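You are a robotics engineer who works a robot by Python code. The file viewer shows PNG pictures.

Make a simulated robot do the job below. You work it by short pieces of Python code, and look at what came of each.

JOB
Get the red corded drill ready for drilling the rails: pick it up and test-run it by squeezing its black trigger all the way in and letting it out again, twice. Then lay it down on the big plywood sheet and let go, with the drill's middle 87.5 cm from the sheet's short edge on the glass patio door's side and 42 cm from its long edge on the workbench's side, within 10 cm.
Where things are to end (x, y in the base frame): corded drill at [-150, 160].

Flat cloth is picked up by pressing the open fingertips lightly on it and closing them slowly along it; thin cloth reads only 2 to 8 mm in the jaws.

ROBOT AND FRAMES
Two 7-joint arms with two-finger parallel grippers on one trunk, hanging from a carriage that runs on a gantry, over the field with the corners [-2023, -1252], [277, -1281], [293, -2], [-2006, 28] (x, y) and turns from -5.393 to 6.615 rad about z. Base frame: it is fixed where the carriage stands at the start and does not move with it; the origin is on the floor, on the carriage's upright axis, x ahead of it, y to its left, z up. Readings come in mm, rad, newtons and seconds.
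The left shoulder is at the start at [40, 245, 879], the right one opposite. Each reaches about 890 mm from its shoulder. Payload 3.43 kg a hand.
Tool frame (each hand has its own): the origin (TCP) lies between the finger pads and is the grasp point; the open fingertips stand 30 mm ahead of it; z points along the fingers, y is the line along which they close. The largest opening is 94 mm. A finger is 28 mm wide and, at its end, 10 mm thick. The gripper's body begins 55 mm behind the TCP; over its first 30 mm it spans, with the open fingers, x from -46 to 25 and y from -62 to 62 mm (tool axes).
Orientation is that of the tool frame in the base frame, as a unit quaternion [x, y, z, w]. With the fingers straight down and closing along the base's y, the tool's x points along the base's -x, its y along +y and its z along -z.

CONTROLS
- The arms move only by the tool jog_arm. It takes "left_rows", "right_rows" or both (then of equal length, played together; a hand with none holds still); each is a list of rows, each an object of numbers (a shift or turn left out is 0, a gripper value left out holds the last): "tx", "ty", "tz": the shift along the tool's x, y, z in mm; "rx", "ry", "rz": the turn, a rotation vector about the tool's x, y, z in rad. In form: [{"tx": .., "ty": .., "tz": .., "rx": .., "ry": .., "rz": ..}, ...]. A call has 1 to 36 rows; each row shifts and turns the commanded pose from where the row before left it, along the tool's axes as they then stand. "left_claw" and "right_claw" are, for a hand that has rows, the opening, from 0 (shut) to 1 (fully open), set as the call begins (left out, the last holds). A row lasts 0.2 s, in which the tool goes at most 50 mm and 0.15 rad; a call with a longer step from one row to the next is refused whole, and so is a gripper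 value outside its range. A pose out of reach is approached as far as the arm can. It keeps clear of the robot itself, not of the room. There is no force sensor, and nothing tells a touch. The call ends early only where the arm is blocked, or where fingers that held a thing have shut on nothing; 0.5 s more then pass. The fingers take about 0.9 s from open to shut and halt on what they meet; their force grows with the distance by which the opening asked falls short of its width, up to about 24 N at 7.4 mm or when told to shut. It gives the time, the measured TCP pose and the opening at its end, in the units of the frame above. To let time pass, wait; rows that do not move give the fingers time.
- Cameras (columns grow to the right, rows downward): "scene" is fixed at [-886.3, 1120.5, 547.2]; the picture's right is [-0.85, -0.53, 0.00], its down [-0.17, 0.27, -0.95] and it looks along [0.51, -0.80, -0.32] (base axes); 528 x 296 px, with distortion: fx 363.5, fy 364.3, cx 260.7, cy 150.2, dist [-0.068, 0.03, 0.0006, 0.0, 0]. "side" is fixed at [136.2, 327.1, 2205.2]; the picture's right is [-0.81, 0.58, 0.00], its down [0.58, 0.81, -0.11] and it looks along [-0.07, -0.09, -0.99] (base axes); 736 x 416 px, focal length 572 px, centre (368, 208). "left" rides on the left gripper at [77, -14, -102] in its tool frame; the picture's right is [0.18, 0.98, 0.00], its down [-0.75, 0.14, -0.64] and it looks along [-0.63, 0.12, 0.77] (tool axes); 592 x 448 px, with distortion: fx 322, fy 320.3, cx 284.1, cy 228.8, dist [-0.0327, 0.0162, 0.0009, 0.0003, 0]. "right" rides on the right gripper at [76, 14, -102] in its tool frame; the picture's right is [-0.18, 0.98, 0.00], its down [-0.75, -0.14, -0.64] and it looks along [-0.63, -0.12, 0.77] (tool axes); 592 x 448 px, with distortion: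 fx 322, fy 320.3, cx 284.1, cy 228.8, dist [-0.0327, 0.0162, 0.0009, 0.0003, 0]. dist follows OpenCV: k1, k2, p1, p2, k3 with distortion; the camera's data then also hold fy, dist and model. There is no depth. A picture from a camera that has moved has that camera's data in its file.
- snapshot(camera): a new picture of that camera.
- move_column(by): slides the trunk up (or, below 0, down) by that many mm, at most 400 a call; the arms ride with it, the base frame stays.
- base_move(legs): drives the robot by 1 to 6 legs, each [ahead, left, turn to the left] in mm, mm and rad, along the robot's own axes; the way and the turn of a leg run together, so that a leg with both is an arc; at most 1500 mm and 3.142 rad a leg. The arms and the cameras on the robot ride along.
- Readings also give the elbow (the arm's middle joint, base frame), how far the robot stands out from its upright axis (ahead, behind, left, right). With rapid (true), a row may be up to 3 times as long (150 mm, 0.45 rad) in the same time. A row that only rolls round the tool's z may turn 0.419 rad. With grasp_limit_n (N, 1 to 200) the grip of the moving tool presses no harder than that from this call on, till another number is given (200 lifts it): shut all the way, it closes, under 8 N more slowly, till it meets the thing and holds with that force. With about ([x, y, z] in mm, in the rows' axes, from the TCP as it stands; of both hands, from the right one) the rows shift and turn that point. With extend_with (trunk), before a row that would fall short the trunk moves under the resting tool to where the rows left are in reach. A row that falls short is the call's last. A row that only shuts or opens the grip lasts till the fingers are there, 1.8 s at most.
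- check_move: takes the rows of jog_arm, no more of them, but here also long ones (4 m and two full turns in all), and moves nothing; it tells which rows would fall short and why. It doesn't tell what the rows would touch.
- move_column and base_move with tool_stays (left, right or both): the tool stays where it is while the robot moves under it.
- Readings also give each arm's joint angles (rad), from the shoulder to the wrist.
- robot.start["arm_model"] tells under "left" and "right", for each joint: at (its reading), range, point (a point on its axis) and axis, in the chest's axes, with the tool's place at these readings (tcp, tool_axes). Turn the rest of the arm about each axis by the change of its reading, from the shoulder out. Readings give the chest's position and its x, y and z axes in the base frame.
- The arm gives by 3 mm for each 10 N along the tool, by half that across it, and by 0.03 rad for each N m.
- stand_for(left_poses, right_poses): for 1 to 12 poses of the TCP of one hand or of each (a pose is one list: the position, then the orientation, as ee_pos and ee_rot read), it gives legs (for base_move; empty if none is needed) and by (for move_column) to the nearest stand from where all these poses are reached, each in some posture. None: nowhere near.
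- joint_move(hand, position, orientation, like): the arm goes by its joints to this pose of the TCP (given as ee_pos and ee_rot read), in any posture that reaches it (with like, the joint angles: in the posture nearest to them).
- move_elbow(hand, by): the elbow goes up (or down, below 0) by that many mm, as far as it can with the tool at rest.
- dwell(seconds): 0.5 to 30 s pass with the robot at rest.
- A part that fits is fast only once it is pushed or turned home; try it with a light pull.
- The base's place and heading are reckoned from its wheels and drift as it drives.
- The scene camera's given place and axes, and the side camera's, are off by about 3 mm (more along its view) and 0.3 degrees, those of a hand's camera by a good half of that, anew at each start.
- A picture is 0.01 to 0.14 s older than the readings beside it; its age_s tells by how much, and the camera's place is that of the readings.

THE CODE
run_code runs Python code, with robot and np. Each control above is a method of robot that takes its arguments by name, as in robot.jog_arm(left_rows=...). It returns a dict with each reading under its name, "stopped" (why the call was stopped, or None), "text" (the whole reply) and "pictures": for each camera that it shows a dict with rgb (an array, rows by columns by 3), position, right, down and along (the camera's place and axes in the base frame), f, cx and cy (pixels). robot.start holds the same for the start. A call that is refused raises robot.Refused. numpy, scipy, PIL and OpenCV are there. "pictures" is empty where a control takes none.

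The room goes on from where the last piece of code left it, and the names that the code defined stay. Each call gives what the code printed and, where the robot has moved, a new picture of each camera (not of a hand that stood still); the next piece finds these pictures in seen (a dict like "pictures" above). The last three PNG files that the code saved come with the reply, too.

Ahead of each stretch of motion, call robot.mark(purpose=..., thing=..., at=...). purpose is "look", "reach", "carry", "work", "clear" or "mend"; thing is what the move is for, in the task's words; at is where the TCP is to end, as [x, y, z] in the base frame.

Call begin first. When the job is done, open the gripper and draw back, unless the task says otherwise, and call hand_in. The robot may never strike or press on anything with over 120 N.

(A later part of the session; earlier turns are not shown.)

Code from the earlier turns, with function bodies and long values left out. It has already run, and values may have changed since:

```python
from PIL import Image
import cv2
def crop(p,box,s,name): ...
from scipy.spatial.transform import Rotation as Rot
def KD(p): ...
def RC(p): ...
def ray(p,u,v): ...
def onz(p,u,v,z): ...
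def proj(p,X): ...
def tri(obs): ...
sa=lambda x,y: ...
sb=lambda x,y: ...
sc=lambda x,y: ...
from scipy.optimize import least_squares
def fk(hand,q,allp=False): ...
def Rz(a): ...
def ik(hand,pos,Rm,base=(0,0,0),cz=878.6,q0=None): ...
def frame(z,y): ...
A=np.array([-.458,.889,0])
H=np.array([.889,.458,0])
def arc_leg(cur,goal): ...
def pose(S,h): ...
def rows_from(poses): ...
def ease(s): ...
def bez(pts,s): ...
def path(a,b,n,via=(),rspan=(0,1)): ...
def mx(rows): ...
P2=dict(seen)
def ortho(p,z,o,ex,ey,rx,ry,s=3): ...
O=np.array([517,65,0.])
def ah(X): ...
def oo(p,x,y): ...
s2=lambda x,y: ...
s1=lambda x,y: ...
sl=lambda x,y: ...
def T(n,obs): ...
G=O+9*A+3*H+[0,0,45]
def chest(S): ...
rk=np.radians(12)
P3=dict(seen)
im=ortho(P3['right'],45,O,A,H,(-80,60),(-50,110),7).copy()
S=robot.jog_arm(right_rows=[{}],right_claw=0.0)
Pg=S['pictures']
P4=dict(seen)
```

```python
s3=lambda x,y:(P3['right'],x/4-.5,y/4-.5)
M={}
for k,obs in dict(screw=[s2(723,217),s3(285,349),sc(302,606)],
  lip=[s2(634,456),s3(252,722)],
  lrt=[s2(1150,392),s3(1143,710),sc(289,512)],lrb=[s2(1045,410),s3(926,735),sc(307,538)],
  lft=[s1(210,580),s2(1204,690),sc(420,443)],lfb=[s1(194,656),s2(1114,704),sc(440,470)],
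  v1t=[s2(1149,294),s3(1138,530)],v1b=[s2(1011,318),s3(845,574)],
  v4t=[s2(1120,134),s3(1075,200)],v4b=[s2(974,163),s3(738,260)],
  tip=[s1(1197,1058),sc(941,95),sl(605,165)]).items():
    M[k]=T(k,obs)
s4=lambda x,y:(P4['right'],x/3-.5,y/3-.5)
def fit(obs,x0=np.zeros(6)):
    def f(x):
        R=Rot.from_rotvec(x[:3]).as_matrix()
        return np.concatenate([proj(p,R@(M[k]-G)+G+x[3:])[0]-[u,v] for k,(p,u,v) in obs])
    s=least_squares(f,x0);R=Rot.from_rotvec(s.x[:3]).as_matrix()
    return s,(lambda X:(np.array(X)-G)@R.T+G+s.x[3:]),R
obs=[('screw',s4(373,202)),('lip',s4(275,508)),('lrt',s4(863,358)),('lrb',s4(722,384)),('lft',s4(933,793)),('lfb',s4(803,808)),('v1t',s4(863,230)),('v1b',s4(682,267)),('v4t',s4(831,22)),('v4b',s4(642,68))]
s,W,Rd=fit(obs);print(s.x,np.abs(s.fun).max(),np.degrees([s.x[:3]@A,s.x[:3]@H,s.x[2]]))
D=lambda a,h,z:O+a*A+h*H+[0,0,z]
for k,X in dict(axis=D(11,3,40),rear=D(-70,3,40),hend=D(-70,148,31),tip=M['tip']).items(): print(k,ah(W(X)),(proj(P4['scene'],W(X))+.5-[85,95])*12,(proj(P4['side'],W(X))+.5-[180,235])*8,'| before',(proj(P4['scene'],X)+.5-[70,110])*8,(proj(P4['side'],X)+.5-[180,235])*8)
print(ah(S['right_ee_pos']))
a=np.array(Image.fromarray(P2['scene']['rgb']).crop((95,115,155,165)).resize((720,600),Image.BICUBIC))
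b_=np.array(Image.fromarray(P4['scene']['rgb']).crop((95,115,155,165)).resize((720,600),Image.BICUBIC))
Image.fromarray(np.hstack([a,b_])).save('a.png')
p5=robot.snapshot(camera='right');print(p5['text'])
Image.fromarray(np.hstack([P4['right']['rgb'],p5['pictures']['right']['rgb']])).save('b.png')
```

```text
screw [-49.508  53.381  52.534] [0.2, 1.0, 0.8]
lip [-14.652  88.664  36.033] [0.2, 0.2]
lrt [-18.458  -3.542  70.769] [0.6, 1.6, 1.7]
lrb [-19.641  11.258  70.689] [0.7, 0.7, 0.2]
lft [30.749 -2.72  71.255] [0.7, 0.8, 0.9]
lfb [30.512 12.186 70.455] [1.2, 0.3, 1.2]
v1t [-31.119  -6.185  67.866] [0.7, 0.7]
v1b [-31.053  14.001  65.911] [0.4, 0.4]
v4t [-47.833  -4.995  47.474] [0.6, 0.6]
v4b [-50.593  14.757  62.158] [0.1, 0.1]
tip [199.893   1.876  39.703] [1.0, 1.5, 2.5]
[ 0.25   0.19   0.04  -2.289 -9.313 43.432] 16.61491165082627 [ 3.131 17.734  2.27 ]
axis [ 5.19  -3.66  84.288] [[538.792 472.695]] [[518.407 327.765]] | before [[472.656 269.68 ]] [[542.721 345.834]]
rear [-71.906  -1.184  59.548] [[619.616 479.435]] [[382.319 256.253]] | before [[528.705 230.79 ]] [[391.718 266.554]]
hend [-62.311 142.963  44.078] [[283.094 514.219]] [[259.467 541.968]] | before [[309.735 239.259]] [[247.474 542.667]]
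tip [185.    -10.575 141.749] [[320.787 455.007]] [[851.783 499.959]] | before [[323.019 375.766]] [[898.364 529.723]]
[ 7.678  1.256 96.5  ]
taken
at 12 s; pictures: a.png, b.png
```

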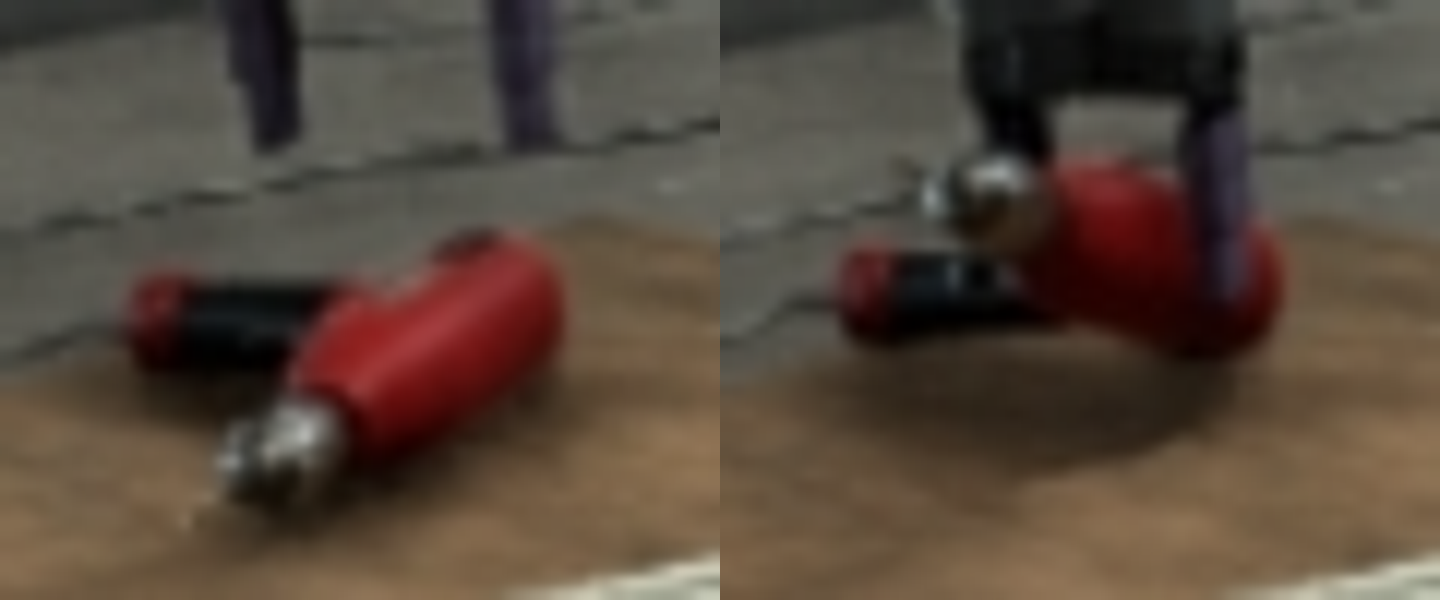

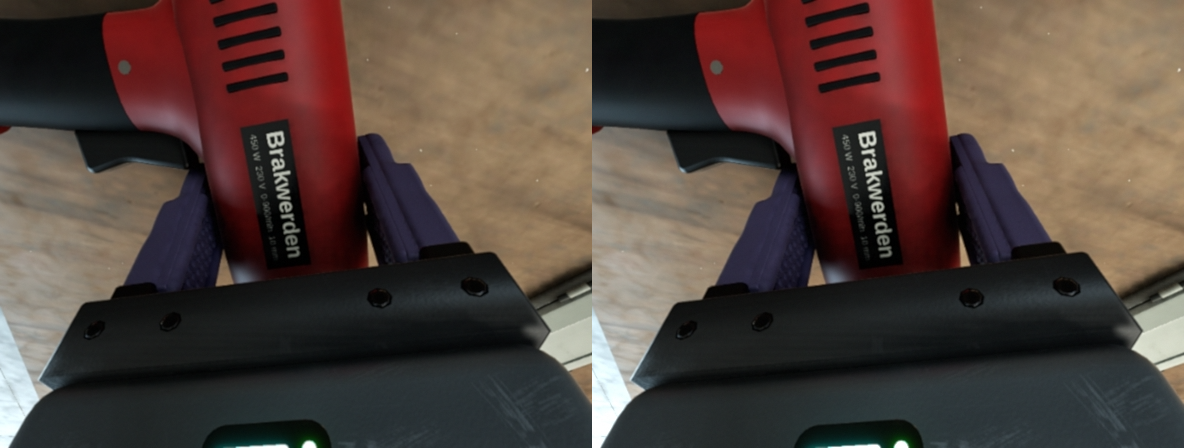

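```python
for k,o in dict(v1t=s3(1138,530),v1b=s3(845,574),v4t=s3(1075,200),v4b=s3(738,260)).items(): M[k]=onz(*o,68.5 if k[-1]=='t' else 67.5)
for k,o,z in (('screw',s3(285,349),51),('lrt',s3(1143,710),69.5),('lrb',s3(926,735),68.7),('lip',s3(252,722),40)): M[k]=onz(*o,z)
M['lft']=M['lrt']+50*A;M['lfb']=M['lrb']+50*A
for k in M: print(k,ah(M[k]))
dside=proj(P4['side'],M['tip'])[0]-sa(880,518)[1:]
dscene=proj(P4['scene'],M['tip'])[0]-sb(322,388)[1:]
o2=[o for o in obs if o[0]!='lip']
for ob in (o2,o2+[('tip',(P4['side'],*(np.array(sa(803,503)[1:])+dside))),('tip',(P4['scene'],*(np.array([85+295/12-.5,95+402/12-.5])+dscene)))]):
    s,W,Rd=fit(ob);print(s.x,s.fun.round(1),np.degrees([s.x[:3]@A,s.x[:3]@H,s.x[2]]))
    print('lip pred',proj(P4['right'],W(M['lip'])),s4(275,508)[1:])
    for k,X in dict(axis=D(11,2,39),rear=D(-70,2,39),hend=D(-70,148,30),tip=M['tip']).items(): print(k,ah(W(X)))
```

```text
screw [-49.334  53.247  51.   ]
lip [-16.253  85.052  40.   ]
lrt [-18.383  -4.895  69.5  ]
lrb [-18.746  11.092  68.7  ]
lft [31.621 -4.895 69.5  ]
lfb [31.259 11.092 68.7  ]
v1t [-31.226  -6.914  68.5  ]
v1b [-31.394  13.221  67.5  ]
v4t [-50.983  -6.989  68.5  ]
v4b [-51.391  13.035  67.5  ]
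tip [199.893   1.876  39.703]
[ 0.399  0.2   -0.001 -0.338 -4.19  42.354] [ 0.2  0.4  0.5  0.4 -0.7 -0.4  0.4  0.2 -0.1 -0.6  0.2  0.2 -0.7  0.2  0.3  0.5 -0.1 -0.8] [-0.292 25.577 -0.082]
lip pred [[ 91.898 167.283]] (91.16666666666667, 168.83333333333334)
axis [ 9.827 -0.188 82.801]
rear [-63.242  -0.209  47.831]
hend [-59.721 145.848  40.386]
tip [179.907  -0.266 164.977]
[ 0.401  0.2   -0.001 -0.339 -4.195 42.424] [ 0.2  0.5  0.5  0.3 -0.7 -0.4  0.5  0.2 -0.1 -0.5  0.2  0.1 -0.7  0.1  0.2  0.5 -0.1 -0.8  0.2  0.3 -0.4  0.1] [-0.327 25.69  -0.067]
lip pred [[ 91.837 167.45 ]] (91.16666666666667, 168.83333333333334)
axis [ 9.832 -0.188 82.878]
rear [-63.168  -0.177  47.765]
hend [-59.615 145.885  40.424]
tip [179.751  -0.342 165.388]
at 12 s; pictures: none, as the robot has not moved
```

```python
pR,RR=pose(S,'right')
b=chest(S);B=Rz(b[2]);b0=np.array([b[0],b[1],0])
# drill's true side normal (it lay rolled ~3.5 deg, handle end low)
r0=np.radians(3.5);Hd=np.cos(r0)*H-np.sin(r0)*np.array([0,0,1.]);Zd=np.cross(Hd,A);print(Zd)
nd=np.cos(rk)*A+np.sin(rk)*Hd
RLg=frame(Zd,nd);pLg=D(0,2,39)-45*A+73*Hd-10*Zd
relp=RR.T@(W(pLg)-pR);relR=RR.T@Rd@RLg
print(relp)
res=[]
for tp in ([330,-60,420],[280,-60,400],[280,-100,400],[280,-20,400],[240,-60,400],[300,-80,440],[280,-60,370]):
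  for yaw in (0,.2,.35,.45):
    Tp=b0+B@tp;TR=B@Rz(yaw)@frame([0,np.cos(r0),-np.sin(r0)],[0,0,1])
    Lp=Tp+TR@relp;LR=TR@relR
    a1=ik('right',Tp,TR,b);a2=ik('left',Lp,LR,b);a3=ik('left',Lp-LR[:,2]*100,LR,b)
    print(tp,yaw,a1[0].round(2),a1[1:],a2[0].round(2),a2[1:],a3[1:])
print(TR@RR.T@Rd@Hd)
```

```text
[0.054 0.028 0.998]
[ 42.555 -71.235  49.78 ]
[330, -60, 420] 0 [ 0.11  0.63 -0.69  1.52 -0.91  0.6   1.63] (0.0, 0.55) [ 0.64  0.29 -1.54  0.88 -0.94  1.1   0.01] (0.0, 0.53) (0.0, 0.61)
[330, -60, 420] 0.2 [ 0.38  0.65 -0.99  1.4  -0.96  0.76  1.61] (0.0, 0.5) [ 0.37  0.35 -1.1   1.02 -1.03  0.81 -0.06] (0.0, 0.43) (0.0, 0.49)
[330, -60, 420] 0.35 [ 0.59  0.63 -1.25  1.3  -0.98  0.9   1.57] (0.0, 0.49) [ 0.17  0.34 -0.83  1.11 -1.04  0.64 -0.1 ] (0.0, 0.42) (0.0, 0.44)
[330, -60, 420] 0.45 [-0.07 -0.4  -0.01  1.63  1.06 -2.01 -1.39] (151.2, 0.0) [ 0.05  0.3  -0.68  1.17 -1.04  0.54 -0.12] (0.0, 0.43) (0.0, 0.44)
[280, -60, 400] 0 [-0.    0.65 -0.69  1.56 -0.89  0.59  1.55] (0.0, 0.58) [ 0.53  0.31 -1.47  0.92 -0.98  1.01 -0.09] (0.0, 0.48) (0.0, 0.67)
[280, -60, 400] 0.2 [ 0.25  0.68 -0.96  1.46 -0.95  0.72  1.54] (0.0, 0.52) [ 0.27  0.36 -1.08  1.04 -1.04  0.76 -0.14] (0.0, 0.43) (0.0, 0.47)
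[280, -60, 400] 0.35 [ 0.46  0.66 -1.2   1.38 -0.98  0.83  1.52] (0.0, 0.49) [ 0.08  0.34 -0.83  1.12 -1.04  0.62 -0.18] (0.0, 0.43) (0.0, 0.44)
[280, -60, 400] 0.45 [-0.22 -0.4  -0.05  1.72  1.06 -2.01 -1.43] (144.5, 0.0) [-0.03  0.3  -0.69  1.17 -1.03  0.55 -0.21] (0.0, 0.44) (0.0, 0.44)
[280, -100, 400] 0 [-0.    0.73 -0.69  1.55 -0.89  0.68  1.55] (0.0, 0.57) [ 0.52  0.23 -1.45  0.86 -0.97  0.97 -0.07] (0.0, 0.49) (0.0, 0.63)
[280, -100, 400] 0.2 [ 0.28  0.76 -1.    1.45 -0.95  0.81  1.52] (0.0, 0.52) [ 0.27  0.27 -1.05  0.99 -1.04  0.71 -0.15] (0.0, 0.43) (0.0, 0.46)
[280, -100, 400] 0.35 [-0.22 -0.4   0.05  1.76  1.06 -2.01 -1.44] (149.9, 0.0) [ 0.08  0.25 -0.81  1.07 -1.04  0.56 -0.2 ] (0.0, 0.43) (0.0, 0.43)
[280, -100, 400] 0.45 [-0.18 -0.4   0.08  1.68  0.95 -2.01 -1.45] (152.2, 0.0) [-0.03  0.21 -0.68  1.12 -1.03  0.49 -0.24] (0.0, 0.44) (0.0, 0.44)
[280, -20, 400] 0 [-0.    0.56 -0.69  1.55 -0.89  0.51  1.55] (0.0, 0.58) [ 0.55  0.39 -1.52  0.96 -0.98  1.07 -0.1 ] (0.0, 0.49) (0.0, 0.62)
[280, -20, 400] 0.2 [ 0.24  0.59 -0.94  1.45 -0.95  0.64  1.55] (0.0, 0.52) [ 0.28  0.45 -1.12  1.07 -1.03  0.84 -0.15] (0.0, 0.43) (0.0, 0.5)
[280, -20, 400] 0.35 [ 0.44  0.58 -1.16  1.36 -0.98  0.75  1.54] (0.0, 0.49) [ 0.09  0.43 -0.86  1.15 -1.04  0.7  -0.17] (0.0, 0.43) (0.0, 0.46)
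[280, -20, 400] 0.45 [ 0.57  0.55 -1.32  1.3  -0.99  0.84  1.53] (0.0, 0.48) [-0.03  0.39 -0.71  1.2  -1.03  0.63 -0.2 ] (0.0, 0.44) (0.0, 0.45)
[240, -60, 400] 0 [-0.11  0.68 -0.67  1.64 -0.86  0.57  1.53] (0.0, 0.61) [ 0.41  0.36 -1.36  1.03 -1.04  0.88 -0.14] (0.0, 0.43) (0.0, 0.52)
[240, -60, 400] 0.2 [ 0.14  0.71 -0.91  1.56 -0.93  0.67  1.52] (0.0, 0.54) [ 0.15  0.39 -1.01  1.14 -1.05  0.68 -0.18] (0.0, 0.42) (0.0, 0.44)
[240, -60, 400] 0.35 [ 0.34  0.7  -1.13  1.49 -0.97  0.76  1.5 ] (0.0, 0.5) [-0.03  0.36 -0.79  1.2  -1.04  0.58 -0.22] (0.0, 0.43) (0.0, 0.44)
[240, -60, 400] 0.45 [-0.37 -0.4  -0.12  1.85  1.06 -2.01 -1.43] (141.5, 0.0) [-0.14  0.32 -0.67  1.24 -1.03  0.52 -0.25] (0.0, 0.44) (0.0, 0.44)
[300, -80, 440] 0 [-0.    0.72 -0.63  1.67 -0.89  0.6   1.67] (0.0, 0.58) [ 0.51  0.35 -1.32  1.06 -1.04  0.87 -0.01] (0.0, 0.42) (0.0, 0.51)
[300, -80, 440] 0.2 [ 0.27  0.75 -0.91  1.57 -0.95  0.73  1.64] (0.0, 0.52) [ 0.23  0.37 -0.95  1.2  -1.06  0.64 -0.04] (0.0, 0.41) (0.0, 0.42)
[300, -80, 440] 0.35 [-0.28 -0.4  -0.11  1.94  1.13 -2.01 -1.3 ] (153.7, 0.0) [ 0.04  0.33 -0.74  1.28 -1.05  0.5  -0.07] (0.0, 0.42) (0.0, 0.42)
[300, -80, 440] 0.45 [-0.26 -0.4  -0.09  1.9   1.03 -2.01 -1.29] (158.9, 0.0) [-0.07  0.28 -0.61  1.33 -1.03  0.43 -0.11] (0.0, 0.43) (0.0, 0.43)
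[280, -60, 370] 0 [ 0.04  0.61 -0.75  1.42 -0.9   0.64  1.48] (0.0, 0.57) [ 0.57  0.23 -1.67  0.76 -0.8   1.18 -0.  ] (0.0, 0.63) (0.0, 0.58)
[280, -60, 370] 0.2 [ 0.3   0.63 -1.04  1.32 -0.95  0.77  1.47] (0.0, 0.52) [ 0.35  0.29 -1.25  0.85 -0.97  0.92 -0.17] (0.0, 0.5) (0.0, 0.61)
[280, -60, 370] 0.35 [ 0.5   0.6  -1.29  1.23 -0.97  0.9   1.45] (0.0, 0.5) [ 0.17  0.29 -0.96  0.93 -1.01  0.75 -0.24] (0.0, 0.46) (0.0, 0.5)
[280, -60, 370] 0.45 [ 0.63  0.56 -1.46  1.17 -0.97  0.99  1.43] (0.0, 0.5) [ 0.06  0.27 -0.8   0.97 -1.01  0.67 -0.28] (0.0, 0.46) (0.0, 0.47)
[ 0.017  0.024 -1.   ]
at 12 s; pictures: none, as the robot has not moved
```

```python
Tp=b0+B@[300,-80,400];TR=B@Rz(.2)@frame([0,np.cos(r0),-np.sin(r0)],[0,0,1])
Lp=Tp+TR@relp;LR=TR@relR
N=22
pr=path((pR,RR),(Tp,TR),N,via=[pR+[-25,5,175]],rspan=(0.03,0.95))
l0=pose(S,'left');Lpre=Lp-LR[:,2]*110
pl=path(l0,(Lpre,LR),N,via=[Lp-LR[:,2]*260],rspan=(0,0.9))
r=rows_from(pr);l=rows_from(pl);print(mx(r),mx(l),Tp,Lpre)
he=RR.T@(W(D(-73,160,30))-pR)
print(np.array([p+R@he for p,R in pr])[::2].round(0))
c=robot.check_move(right_rows=r,left_rows=l);print(c['text'])
if c['text'].startswith('every row'):
    robot.mark(purpose="carry",thing="red corded drill",at=[float(x) for x in Tp])
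    S=robot.jog_arm(right_rows=r,left_rows=l);print(S['text'])
```

```text
(np.float64(22.249068302655584), np.float64(0.11639004592364045)) (np.float64(24.2250574795147), np.float64(0.161649742622057)) [405.26  118.967 400.   ] [261.16  131.179 324.708]
[[686.  82.  39.]
 [684.  81.  44.]
 [674.  76.  51.]
 [655.  69.  60.]
 [624.  60.  73.]
 [581.  51.  91.]
 [530.  45. 117.]
 [475.  42. 148.]
 [425.  43. 182.]
 [385.  46. 213.]
 [361.  49. 233.]
 [356.  51. 240.]]
every row is in reach
Traceback (most recent call last):
  File "code17", line 14, in <module>
    S=robot.jog_arm(right_rows=r,left_rows=l);print(S['text'])
Refused: row 8 steps farther than a row can; nothing moved
at 12 s; pictures: scene, side
```

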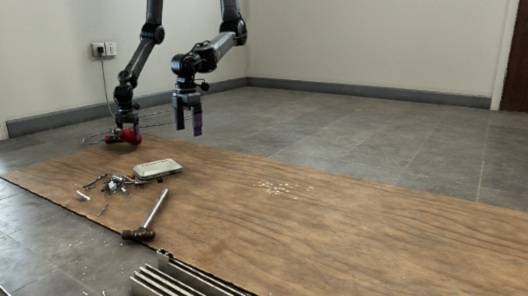

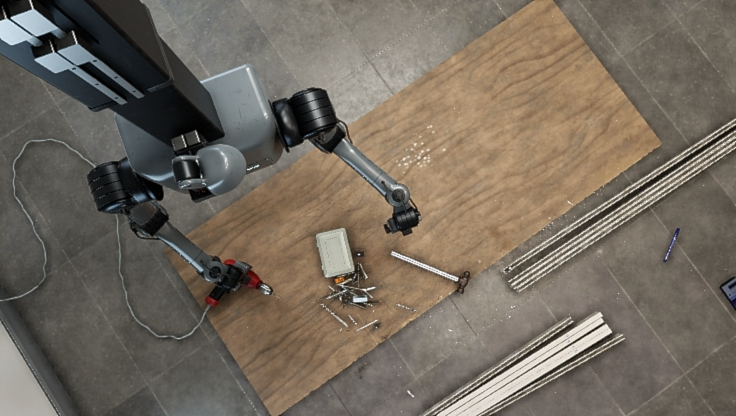

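```python
N=26
pr=path((pR,RR),(Tp,TR),N,via=[pR+[-25,5,185]],rspan=(0.06,0.98))
pl=path(l0,(Lpre,LR),N,via=[Lp-LR[:,2]*260],rspan=(0,0.92))
r=rows_from(pr);l=rows_from(pl);print(mx(r),mx(l))
robot.mark(purpose="carry",thing="red corded drill",at=[float(x) for x in Tp])
S=robot.jog_arm(right_rows=r,left_rows=l);print(S['text'])
```

```text
(np.float64(18.924755213605646), np.float64(0.09858191581763241)) (np.float64(20.50857444900543), np.float64(0.13386351658331713))
time: 20.5
left_ee_pos: [261.2, 129.1, 325.0]
left_ee_rot: [0.11, 0.696, -0.238, 0.668]
left_opening: 94.0
left_joint angles: [0.464, 0.49, -1.335, 0.972, -0.948, 1.059, -0.073]
left_elbow: [-67.4, 123.4, 603.1]
right_ee_pos: [400.9, 119.6, 397.6]
right_ee_rot: [-0.506, 0.529, 0.494, -0.469]
right_opening: 64.8
right_joint angles: [0.199, 0.555, -0.686, 1.314, -1.279, 0.602, 1.353]
right_elbow: [677.6, -135.3, 591.3]
left joints allow a turn about the tool's z of: [4.712, -3.491]
right joints allow a turn about the tool's z of: [1.745, -5.585]
trunk travel left (down, up): [-32.0, 749.0]
robot x, y, heading: [256.1, -151.0, 1.327]
stands out: [407.0, 94.0, 454.0, 490.0]
chest position: [254.7, -152.6, 878.3]
chest axes: [[0.2475, 0.9689, -0.0004], [-0.9689, 0.2475, 0.0001], [0.0002, 0.0004, 1.0]]
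at 21 s; pictures: scene, right, left, side
```

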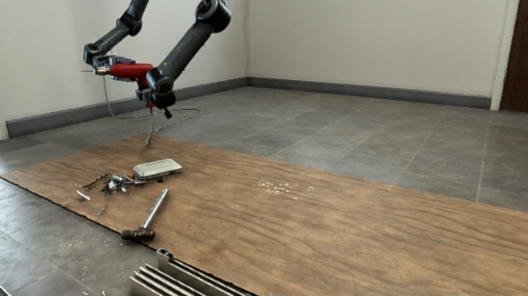

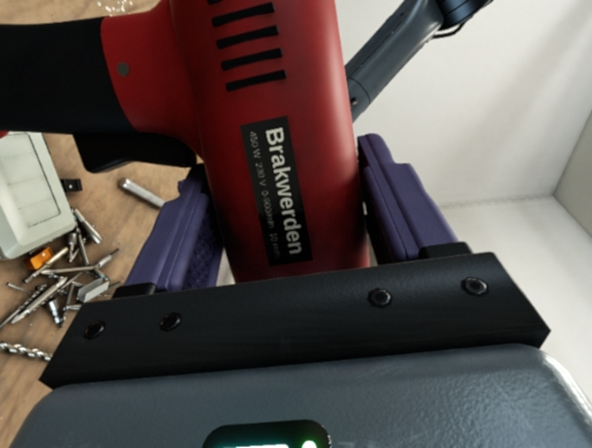

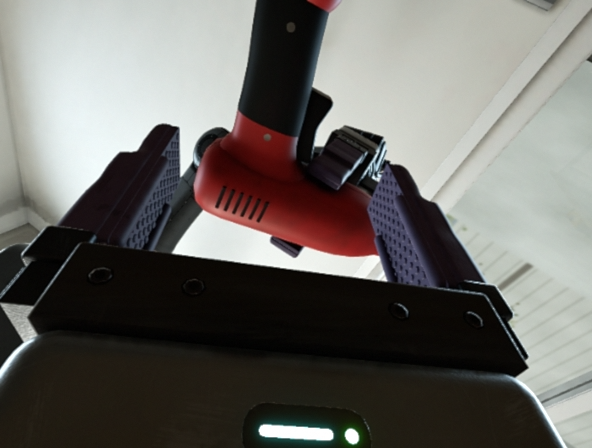

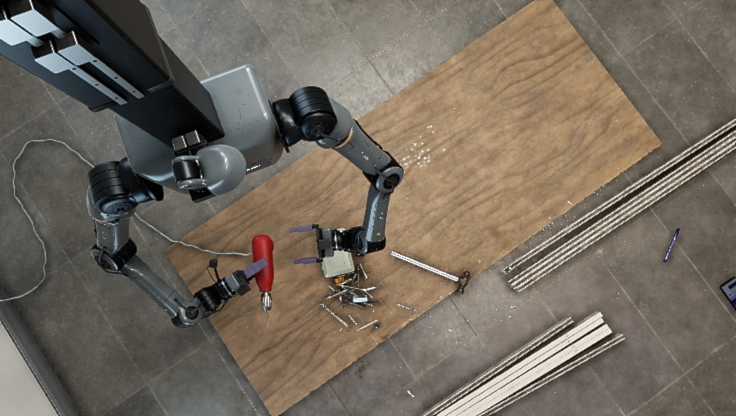

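```python
P5=dict(seen)
crop(P5['left'],(180,0,420,270),5,'a.png')
im=Image.fromarray((255*(P5['right']['rgb']/255.)**.6).astype(np.uint8)).crop((0,0,400,300)).resize((1200,900),Image.BICUBIC);im.save('b.png')
crop(P5['side'],(190,200,370,340),6,'c.png')
```

```text
at 21 s; pictures: a.png, b.png, c.png
```

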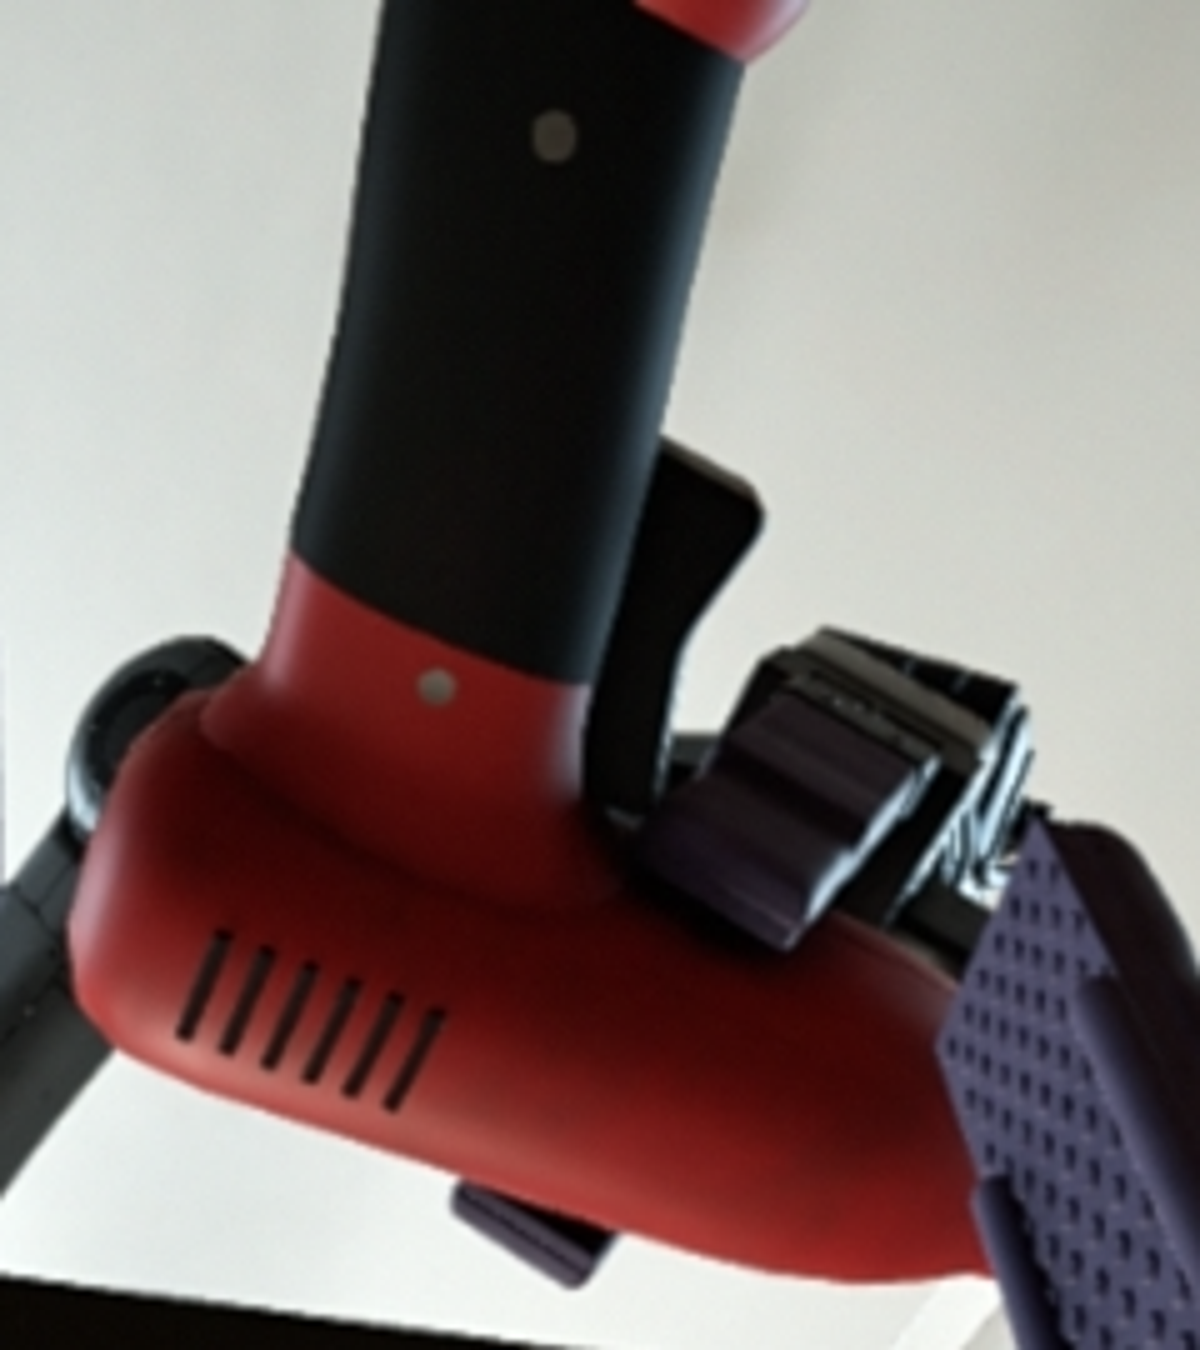

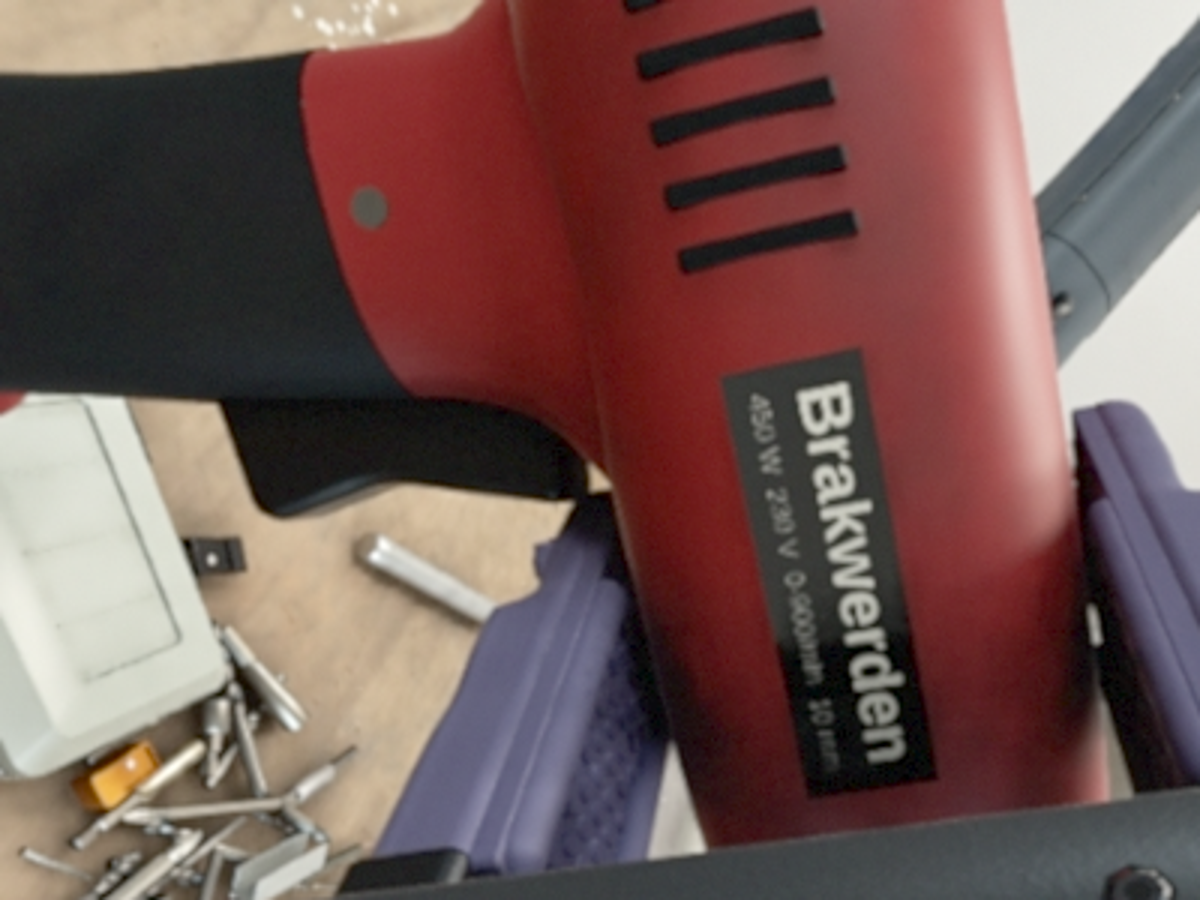

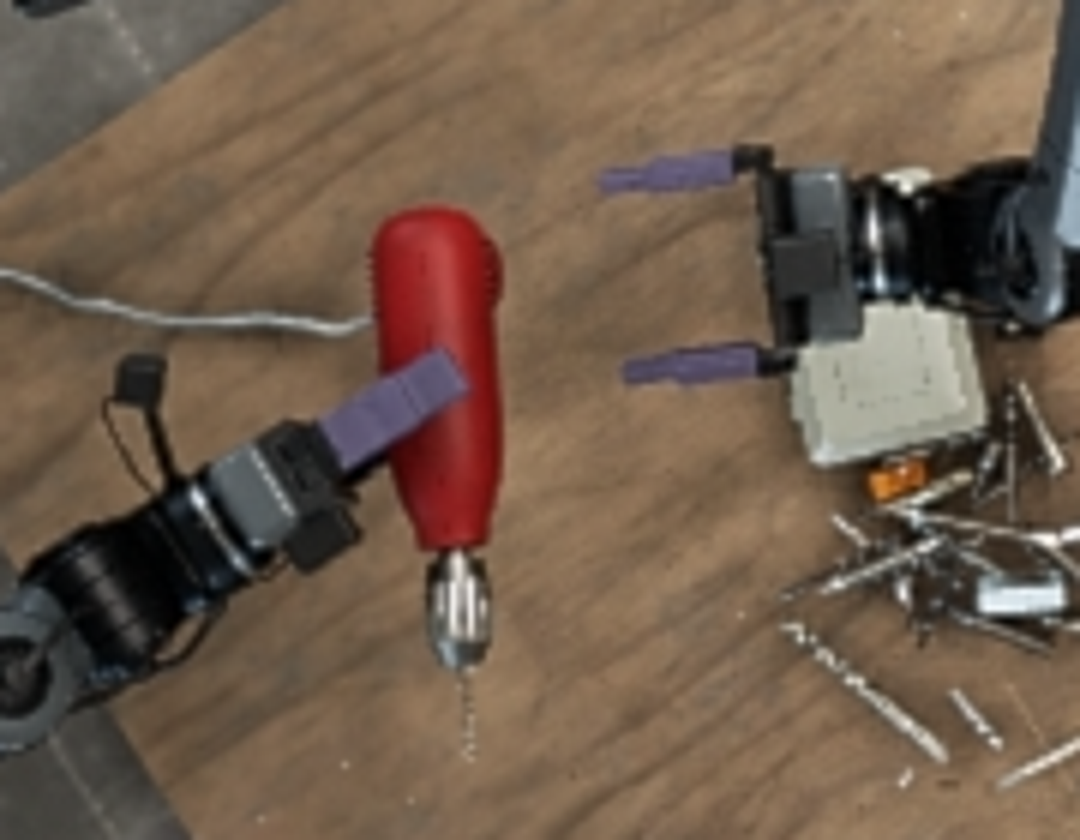

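```python
s5=lambda x,y:(P5['right'],x/3-.5,y/3-.5)
pR5,RR5=pose(S,'right')
Rd0=RR5@RR.T@Rd;x0=np.r_[Rot.from_matrix(Rd0).as_rotvec(),pR5+RR5@RR.T@(W(G)-pR)-G]
ob=[('screw',s5(369,208)),('lrt',s5(861,349)),('lrb',s5(721,377)),('lft',s5(938,780)),('lfb',s5(807,798)),('v1t',s5(856,222)),('v1b',s5(680,262)),('v4t',s5(821,21)),('v4b',s5(638,67)),
    ('tip',(P5['side'],*(np.array([190+471/6-.5,200+760/6-.5])+dside)))]
s,W5,Rd5=fit(ob,x0);print(s.fun.round(1),np.degrees(RR5.T@Rot.from_matrix(Rd5@Rd0.T).as_rotvec()))
x5=s.x
Lp=W5(pLg);LR=Rd5@RLg
pl5,Rl5=pose(S,'left');print('goal in left tool',Rl5.T@(Lp-pl5),np.degrees(Rot.from_matrix(Rl5.T@LR).as_rotvec()))
C=Lp+10*LR[:,2]
def plane(p,C,LR,g=.6):
    im=ortho(p,0,C,LR[:,1],LR[:,0],(-70,80),(-110,80),5)
    im=(255*(im/255.)**g).astype(np.uint8).copy()
    for a in range(-60,80,10):
        cv2.line(im,((a+70)*5,0),((a+70)*5,1200),(0,200,0),1);cv2.putText(im,str(a),((a+70)*5+2,14),0,.45,(0,0,255))
    for h in range(-100,80,20):
        cv2.line(im,(0,(h+110)*5),(1350,(h+110)*5),(0,200,0),1);cv2.putText(im,str(h),(2,(h+110)*5-2),0,.45,(0,0,255))
    return im
Image.fromarray(np.hstack([plane(P5['left'],C,LR),plane(P5['right'],C,LR)])).save('a.png')
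print(LR.T@(P5['left']['position']-C),LR.T@(P5['right']['position']-C))
```

```text
[ 0.2  0.2  0.1  0.1 -0.8 -0.4  0.2  0.   0.2 -0.6  0.7  0.5 -1.   0.4  0.7  0.2 -0.4 -0.5 -0.3 -0.4] [ 1.658 -0.653 -0.653]
goal in left tool [  3.452   1.607 106.929] [ 0.726 -1.792  1.998]
[  65.882  -21.304 -221.11 ] [-96.646  18.951 139.351]
at 21 s; pictures: a.png
```

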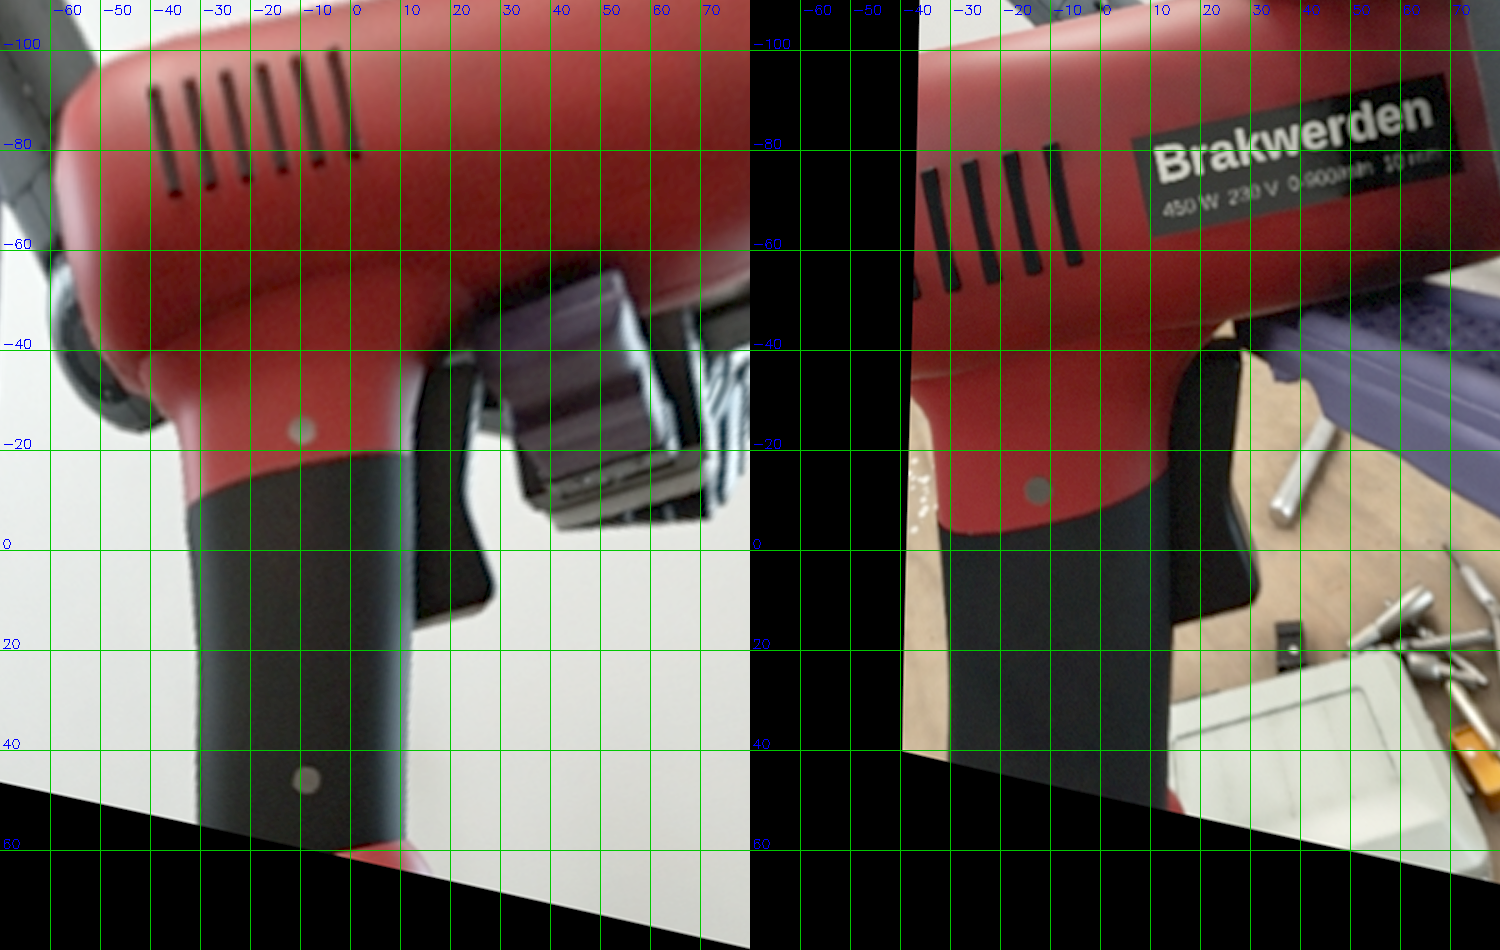

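```python
Lg=C+LR@[3,-4,-8]
l=rows_from(path(pose(S,'left'),(Lg,LR),9,via=[Lg-LR[:,2]*75],rspan=(0,.6)));print(mx(l))
c=robot.check_move(left_rows=l);print(c['text'])
if c['text'].startswith('every row'):
    robot.mark(purpose="reach",thing="black trigger of the drill",at=[float(x) for x in Lg])
    S=robot.jog_arm(left_rows=l,left_claw=82/94);print(S['text'])
    print(LR.T@(np.array(S['left_ee_pos'])-C))
```

```text
(np.float64(19.29008690333606), np.float64(0.013249725252475399))
every row is in reach
time: 22.8
left_ee_pos: [354.4, 75.4, 321.4]
left_ee_rot: [0.124, 0.682, -0.232, 0.682]
left_opening: 82.0
left_joint angles: [0.386, 0.325, -1.29, 0.97, -0.853, 0.922, -0.049]
left_elbow: [-19.8, 96.0, 578.2]
right_ee_pos: [400.8, 119.8, 397.7]
right_ee_rot: [-0.506, 0.529, 0.494, -0.469]
right_opening: 64.8
right_joint angles: [0.201, 0.555, -0.686, 1.314, -1.279, 0.602, 1.353]
right_elbow: [677.6, -135.3, 591.3]
left joints allow a turn about the tool's z of: [4.538, -3.491]
trunk travel left (down, up): [-32.0, 749.0]
robot x, y, heading: [256.1, -151.0, 1.327]
stands out: [407.0, 94.0, 406.0, 490.0]
chest position: [254.6, -152.7, 878.3]
chest axes: [[0.2475, 0.9689, -0.0005], [-0.9689, 0.2475, 0.0002], [0.0003, 0.0004, 1.0]]
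[ 1.13  -3.356 -9.416]
at 23 s; pictures: scene, left, side
```

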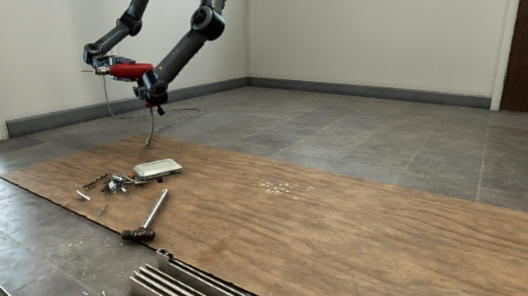

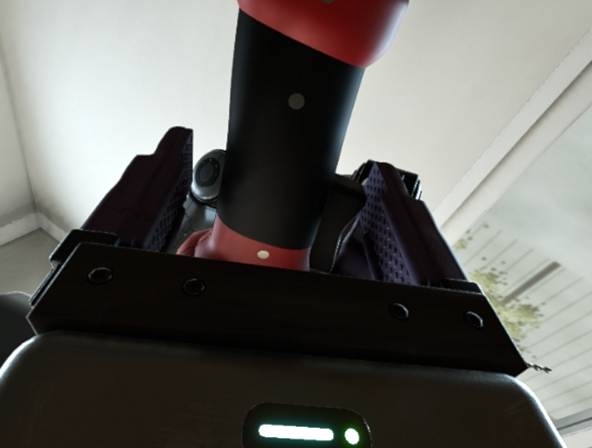

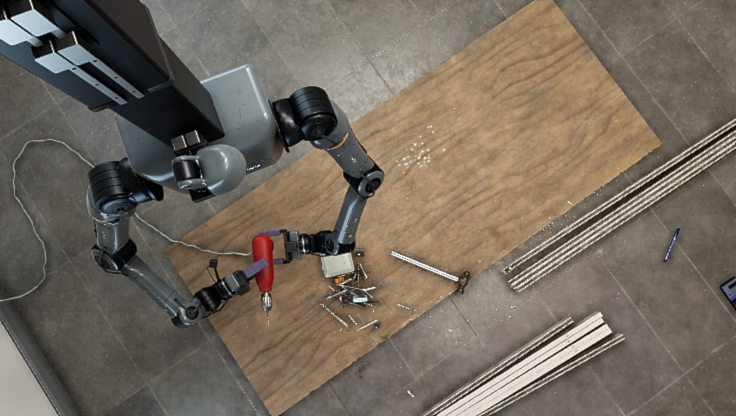

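```python
snap=lambda c:robot.snapshot(camera=c)['pictures'][c]
P6=dict(seen);P6['right']=snap('right')
def gam(p,g=.6): return (255*(p['rgb']/255.)**g).astype(np.uint8)
Image.fromarray(np.hstack([plane(P6['left'],C,LR),plane(P6['right'],C,LR)])).save('a.png')
```

```text
at 23 s; pictures: a.png
```

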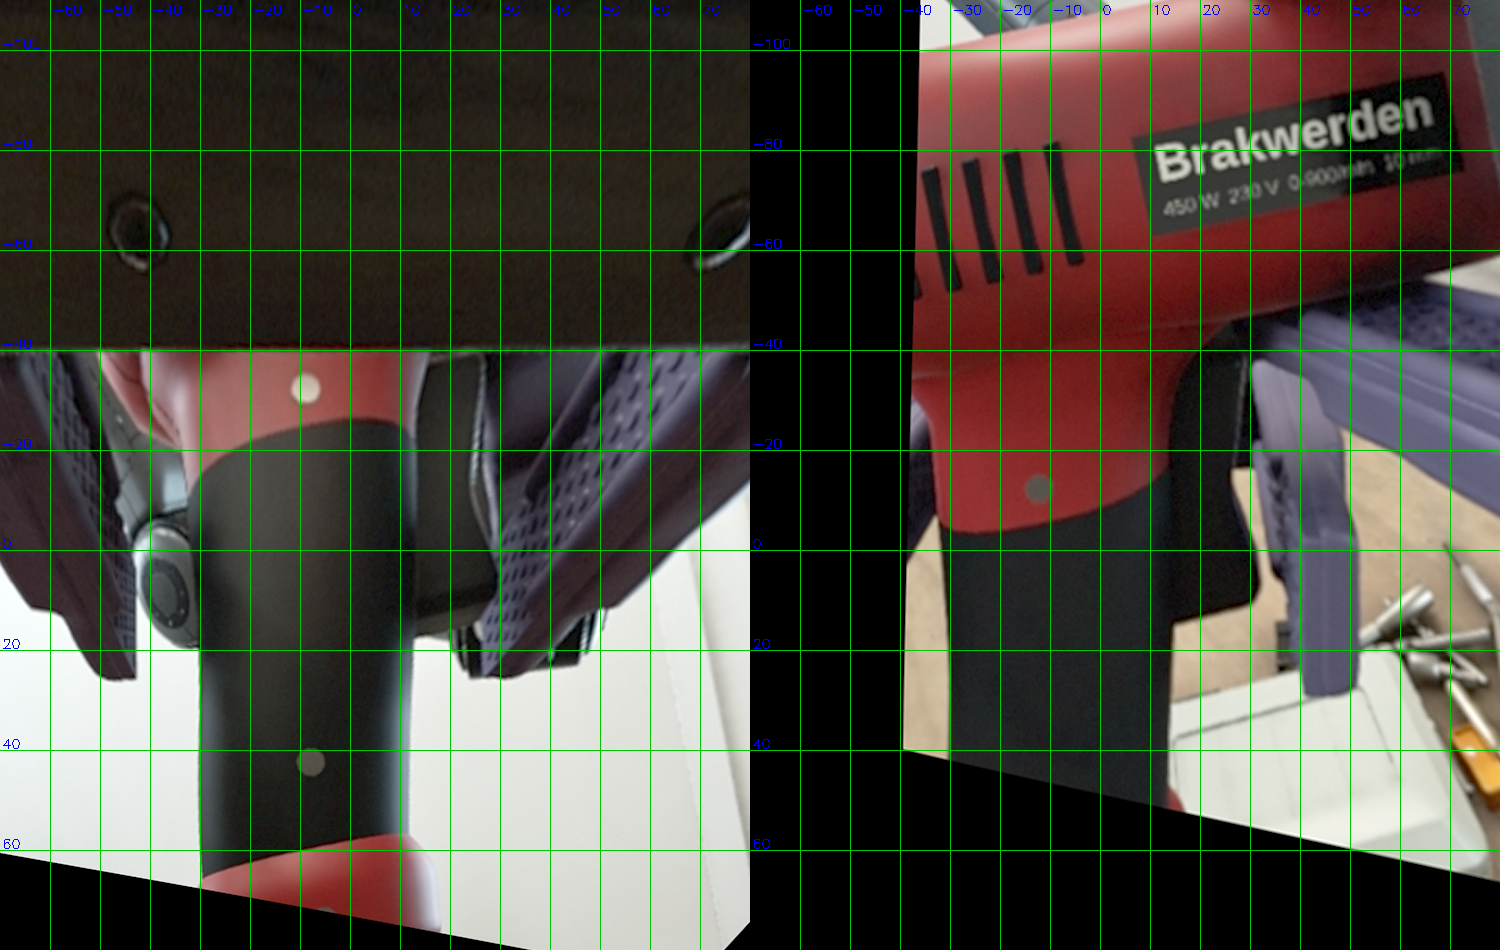

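```python
robot.mark(purpose="work",thing="black trigger of the drill",at=[float(x) for x in S['left_ee_pos']])
S=robot.jog_arm(left_rows=[{'ty':-0.5},{'ty':-0.5},{},{},{}],left_claw=0.0);print(S['text'])
P7={'left':snap('left'),'right':snap('right')}
Image.fromarray(np.hstack([plane(P7['left'],C,LR),plane(P7['right'],C,LR)])).save('a.png')
```

```text
time: 24.3
left_ee_pos: [354.2, 74.0, 321.3]
left_ee_rot: [0.12, 0.681, -0.232, 0.684]
left_opening: 55.0
left_joint angles: [0.379, 0.323, -1.285, 0.967, -0.852, 0.925, -0.047]
left_elbow: [-18.7, 94.4, 574.3]
right_ee_pos: [400.6, 119.3, 398.9]
right_ee_rot: [-0.505, 0.529, 0.492, -0.472]
right_opening: 64.8
right_joint angles: [0.201, 0.555, -0.684, 1.314, -1.283, 0.604, 1.358]
right_elbow: [677.6, -135.3, 591.3]
left joints allow a turn about the tool's z of: [4.538, -3.491]
trunk travel left (down, up): [-32.0, 749.0]
robot x, y, heading: [256.1, -151.0, 1.327]
stands out: [407.0, 94.0, 405.0, 490.0]
chest position: [254.7, -152.6, 878.3]
chest axes: [[0.2475, 0.9689, -0.0004], [-0.9689, 0.2475, 0.0001], [0.0002, 0.0004, 1.0]]
at 25 s; pictures: scene, left, side, a.png
```

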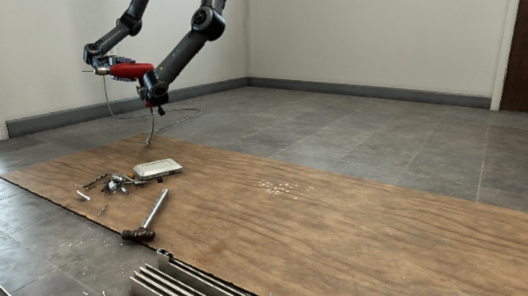

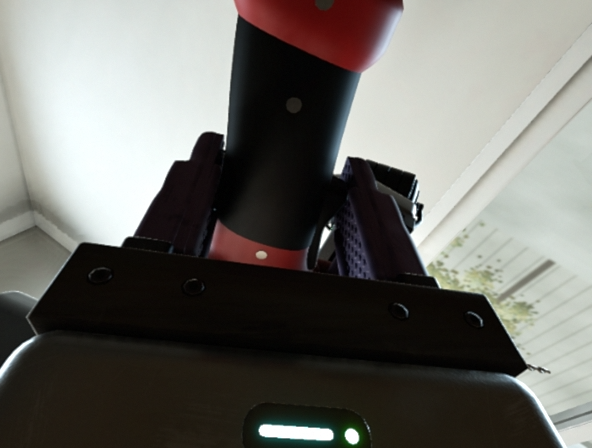

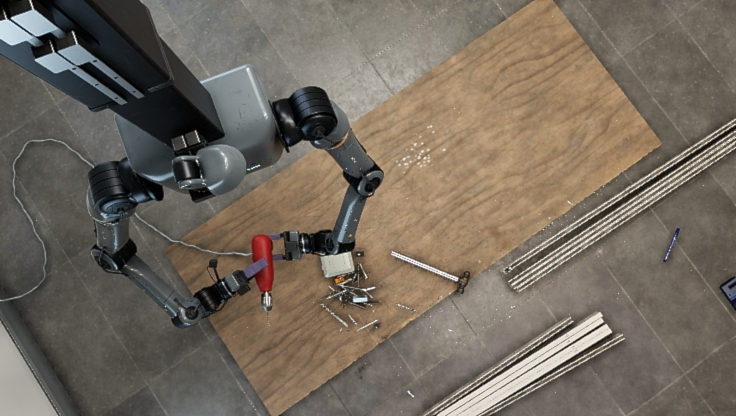

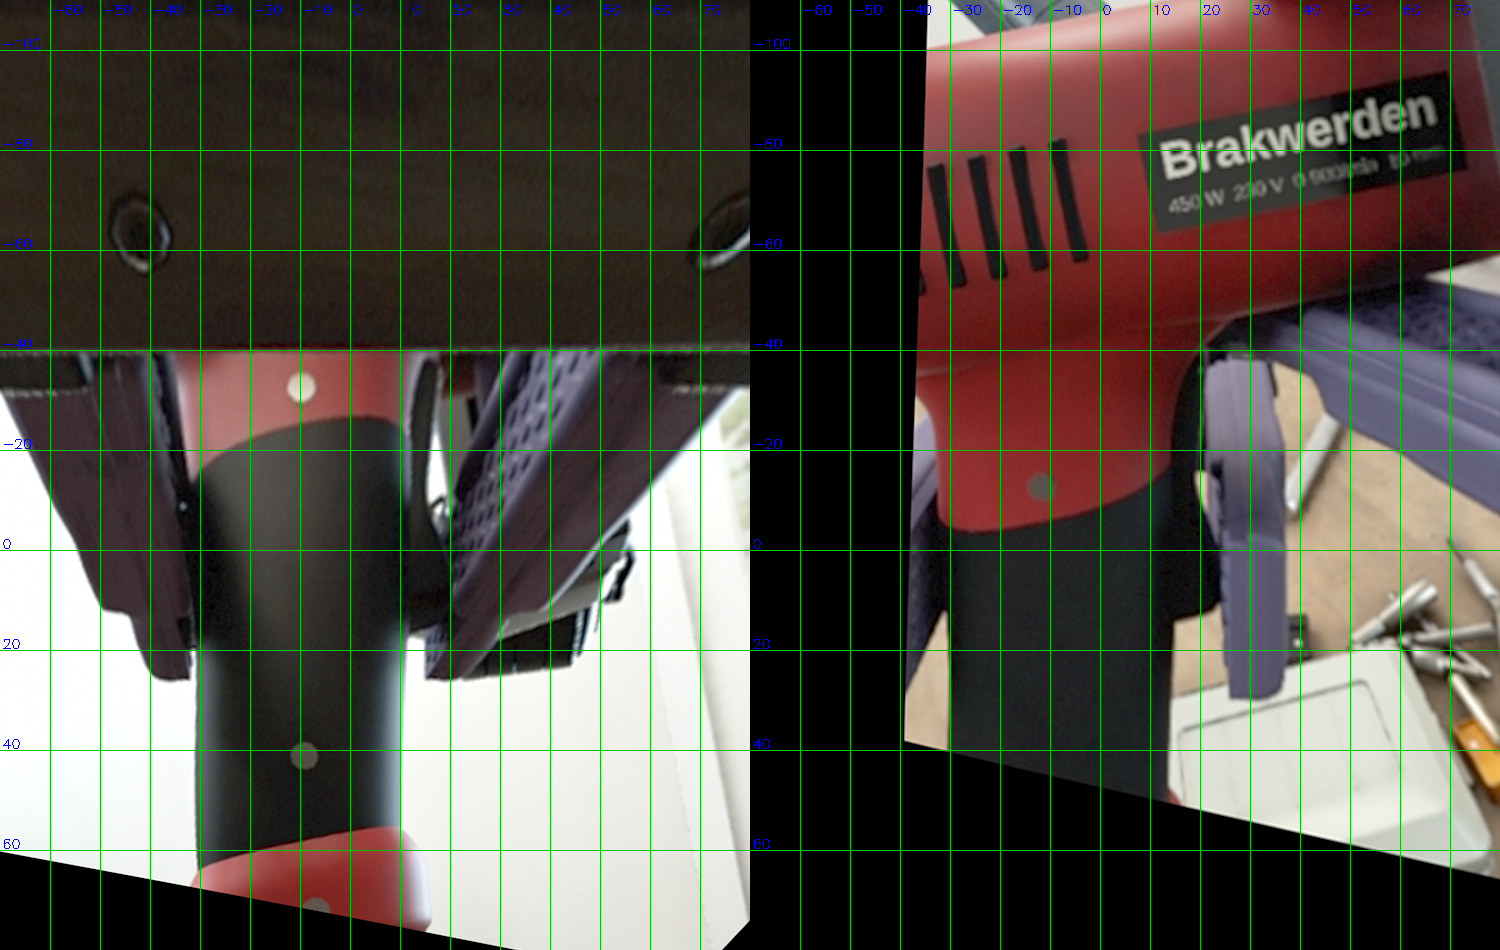

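```python
def zoom(p,box,s,g=.6): 
    im=Image.fromarray(gam(p,g)).crop(box);return np.array(im.resize((im.width*s,im.height*s),Image.BICUBIC))
P7b={'left':snap('left'),'right':snap('right'),'side':snap('side')}
Image.fromarray(np.vstack([zoom(p['right'],(50,110,220,190),7) for p in (P5,P7,P7b)])).save('a.png')
Image.fromarray(np.vstack([np.hstack([zoom(p['left'],(520,350,560,390),8,1) for p in (P6,P7,seen,P7b)]),np.hstack([zoom(p['side'],(247,285,287,325),8,1) for p in (P5,P6,seen,P7b)])])).save('b.png')
Image.fromarray(np.hstack([zoom(p['left'],(290,150,390,290),7,.5) for p in (P6,P7b)])).save('c.png')
```

```text
at 27 s; pictures: a.png, b.png, c.png
```

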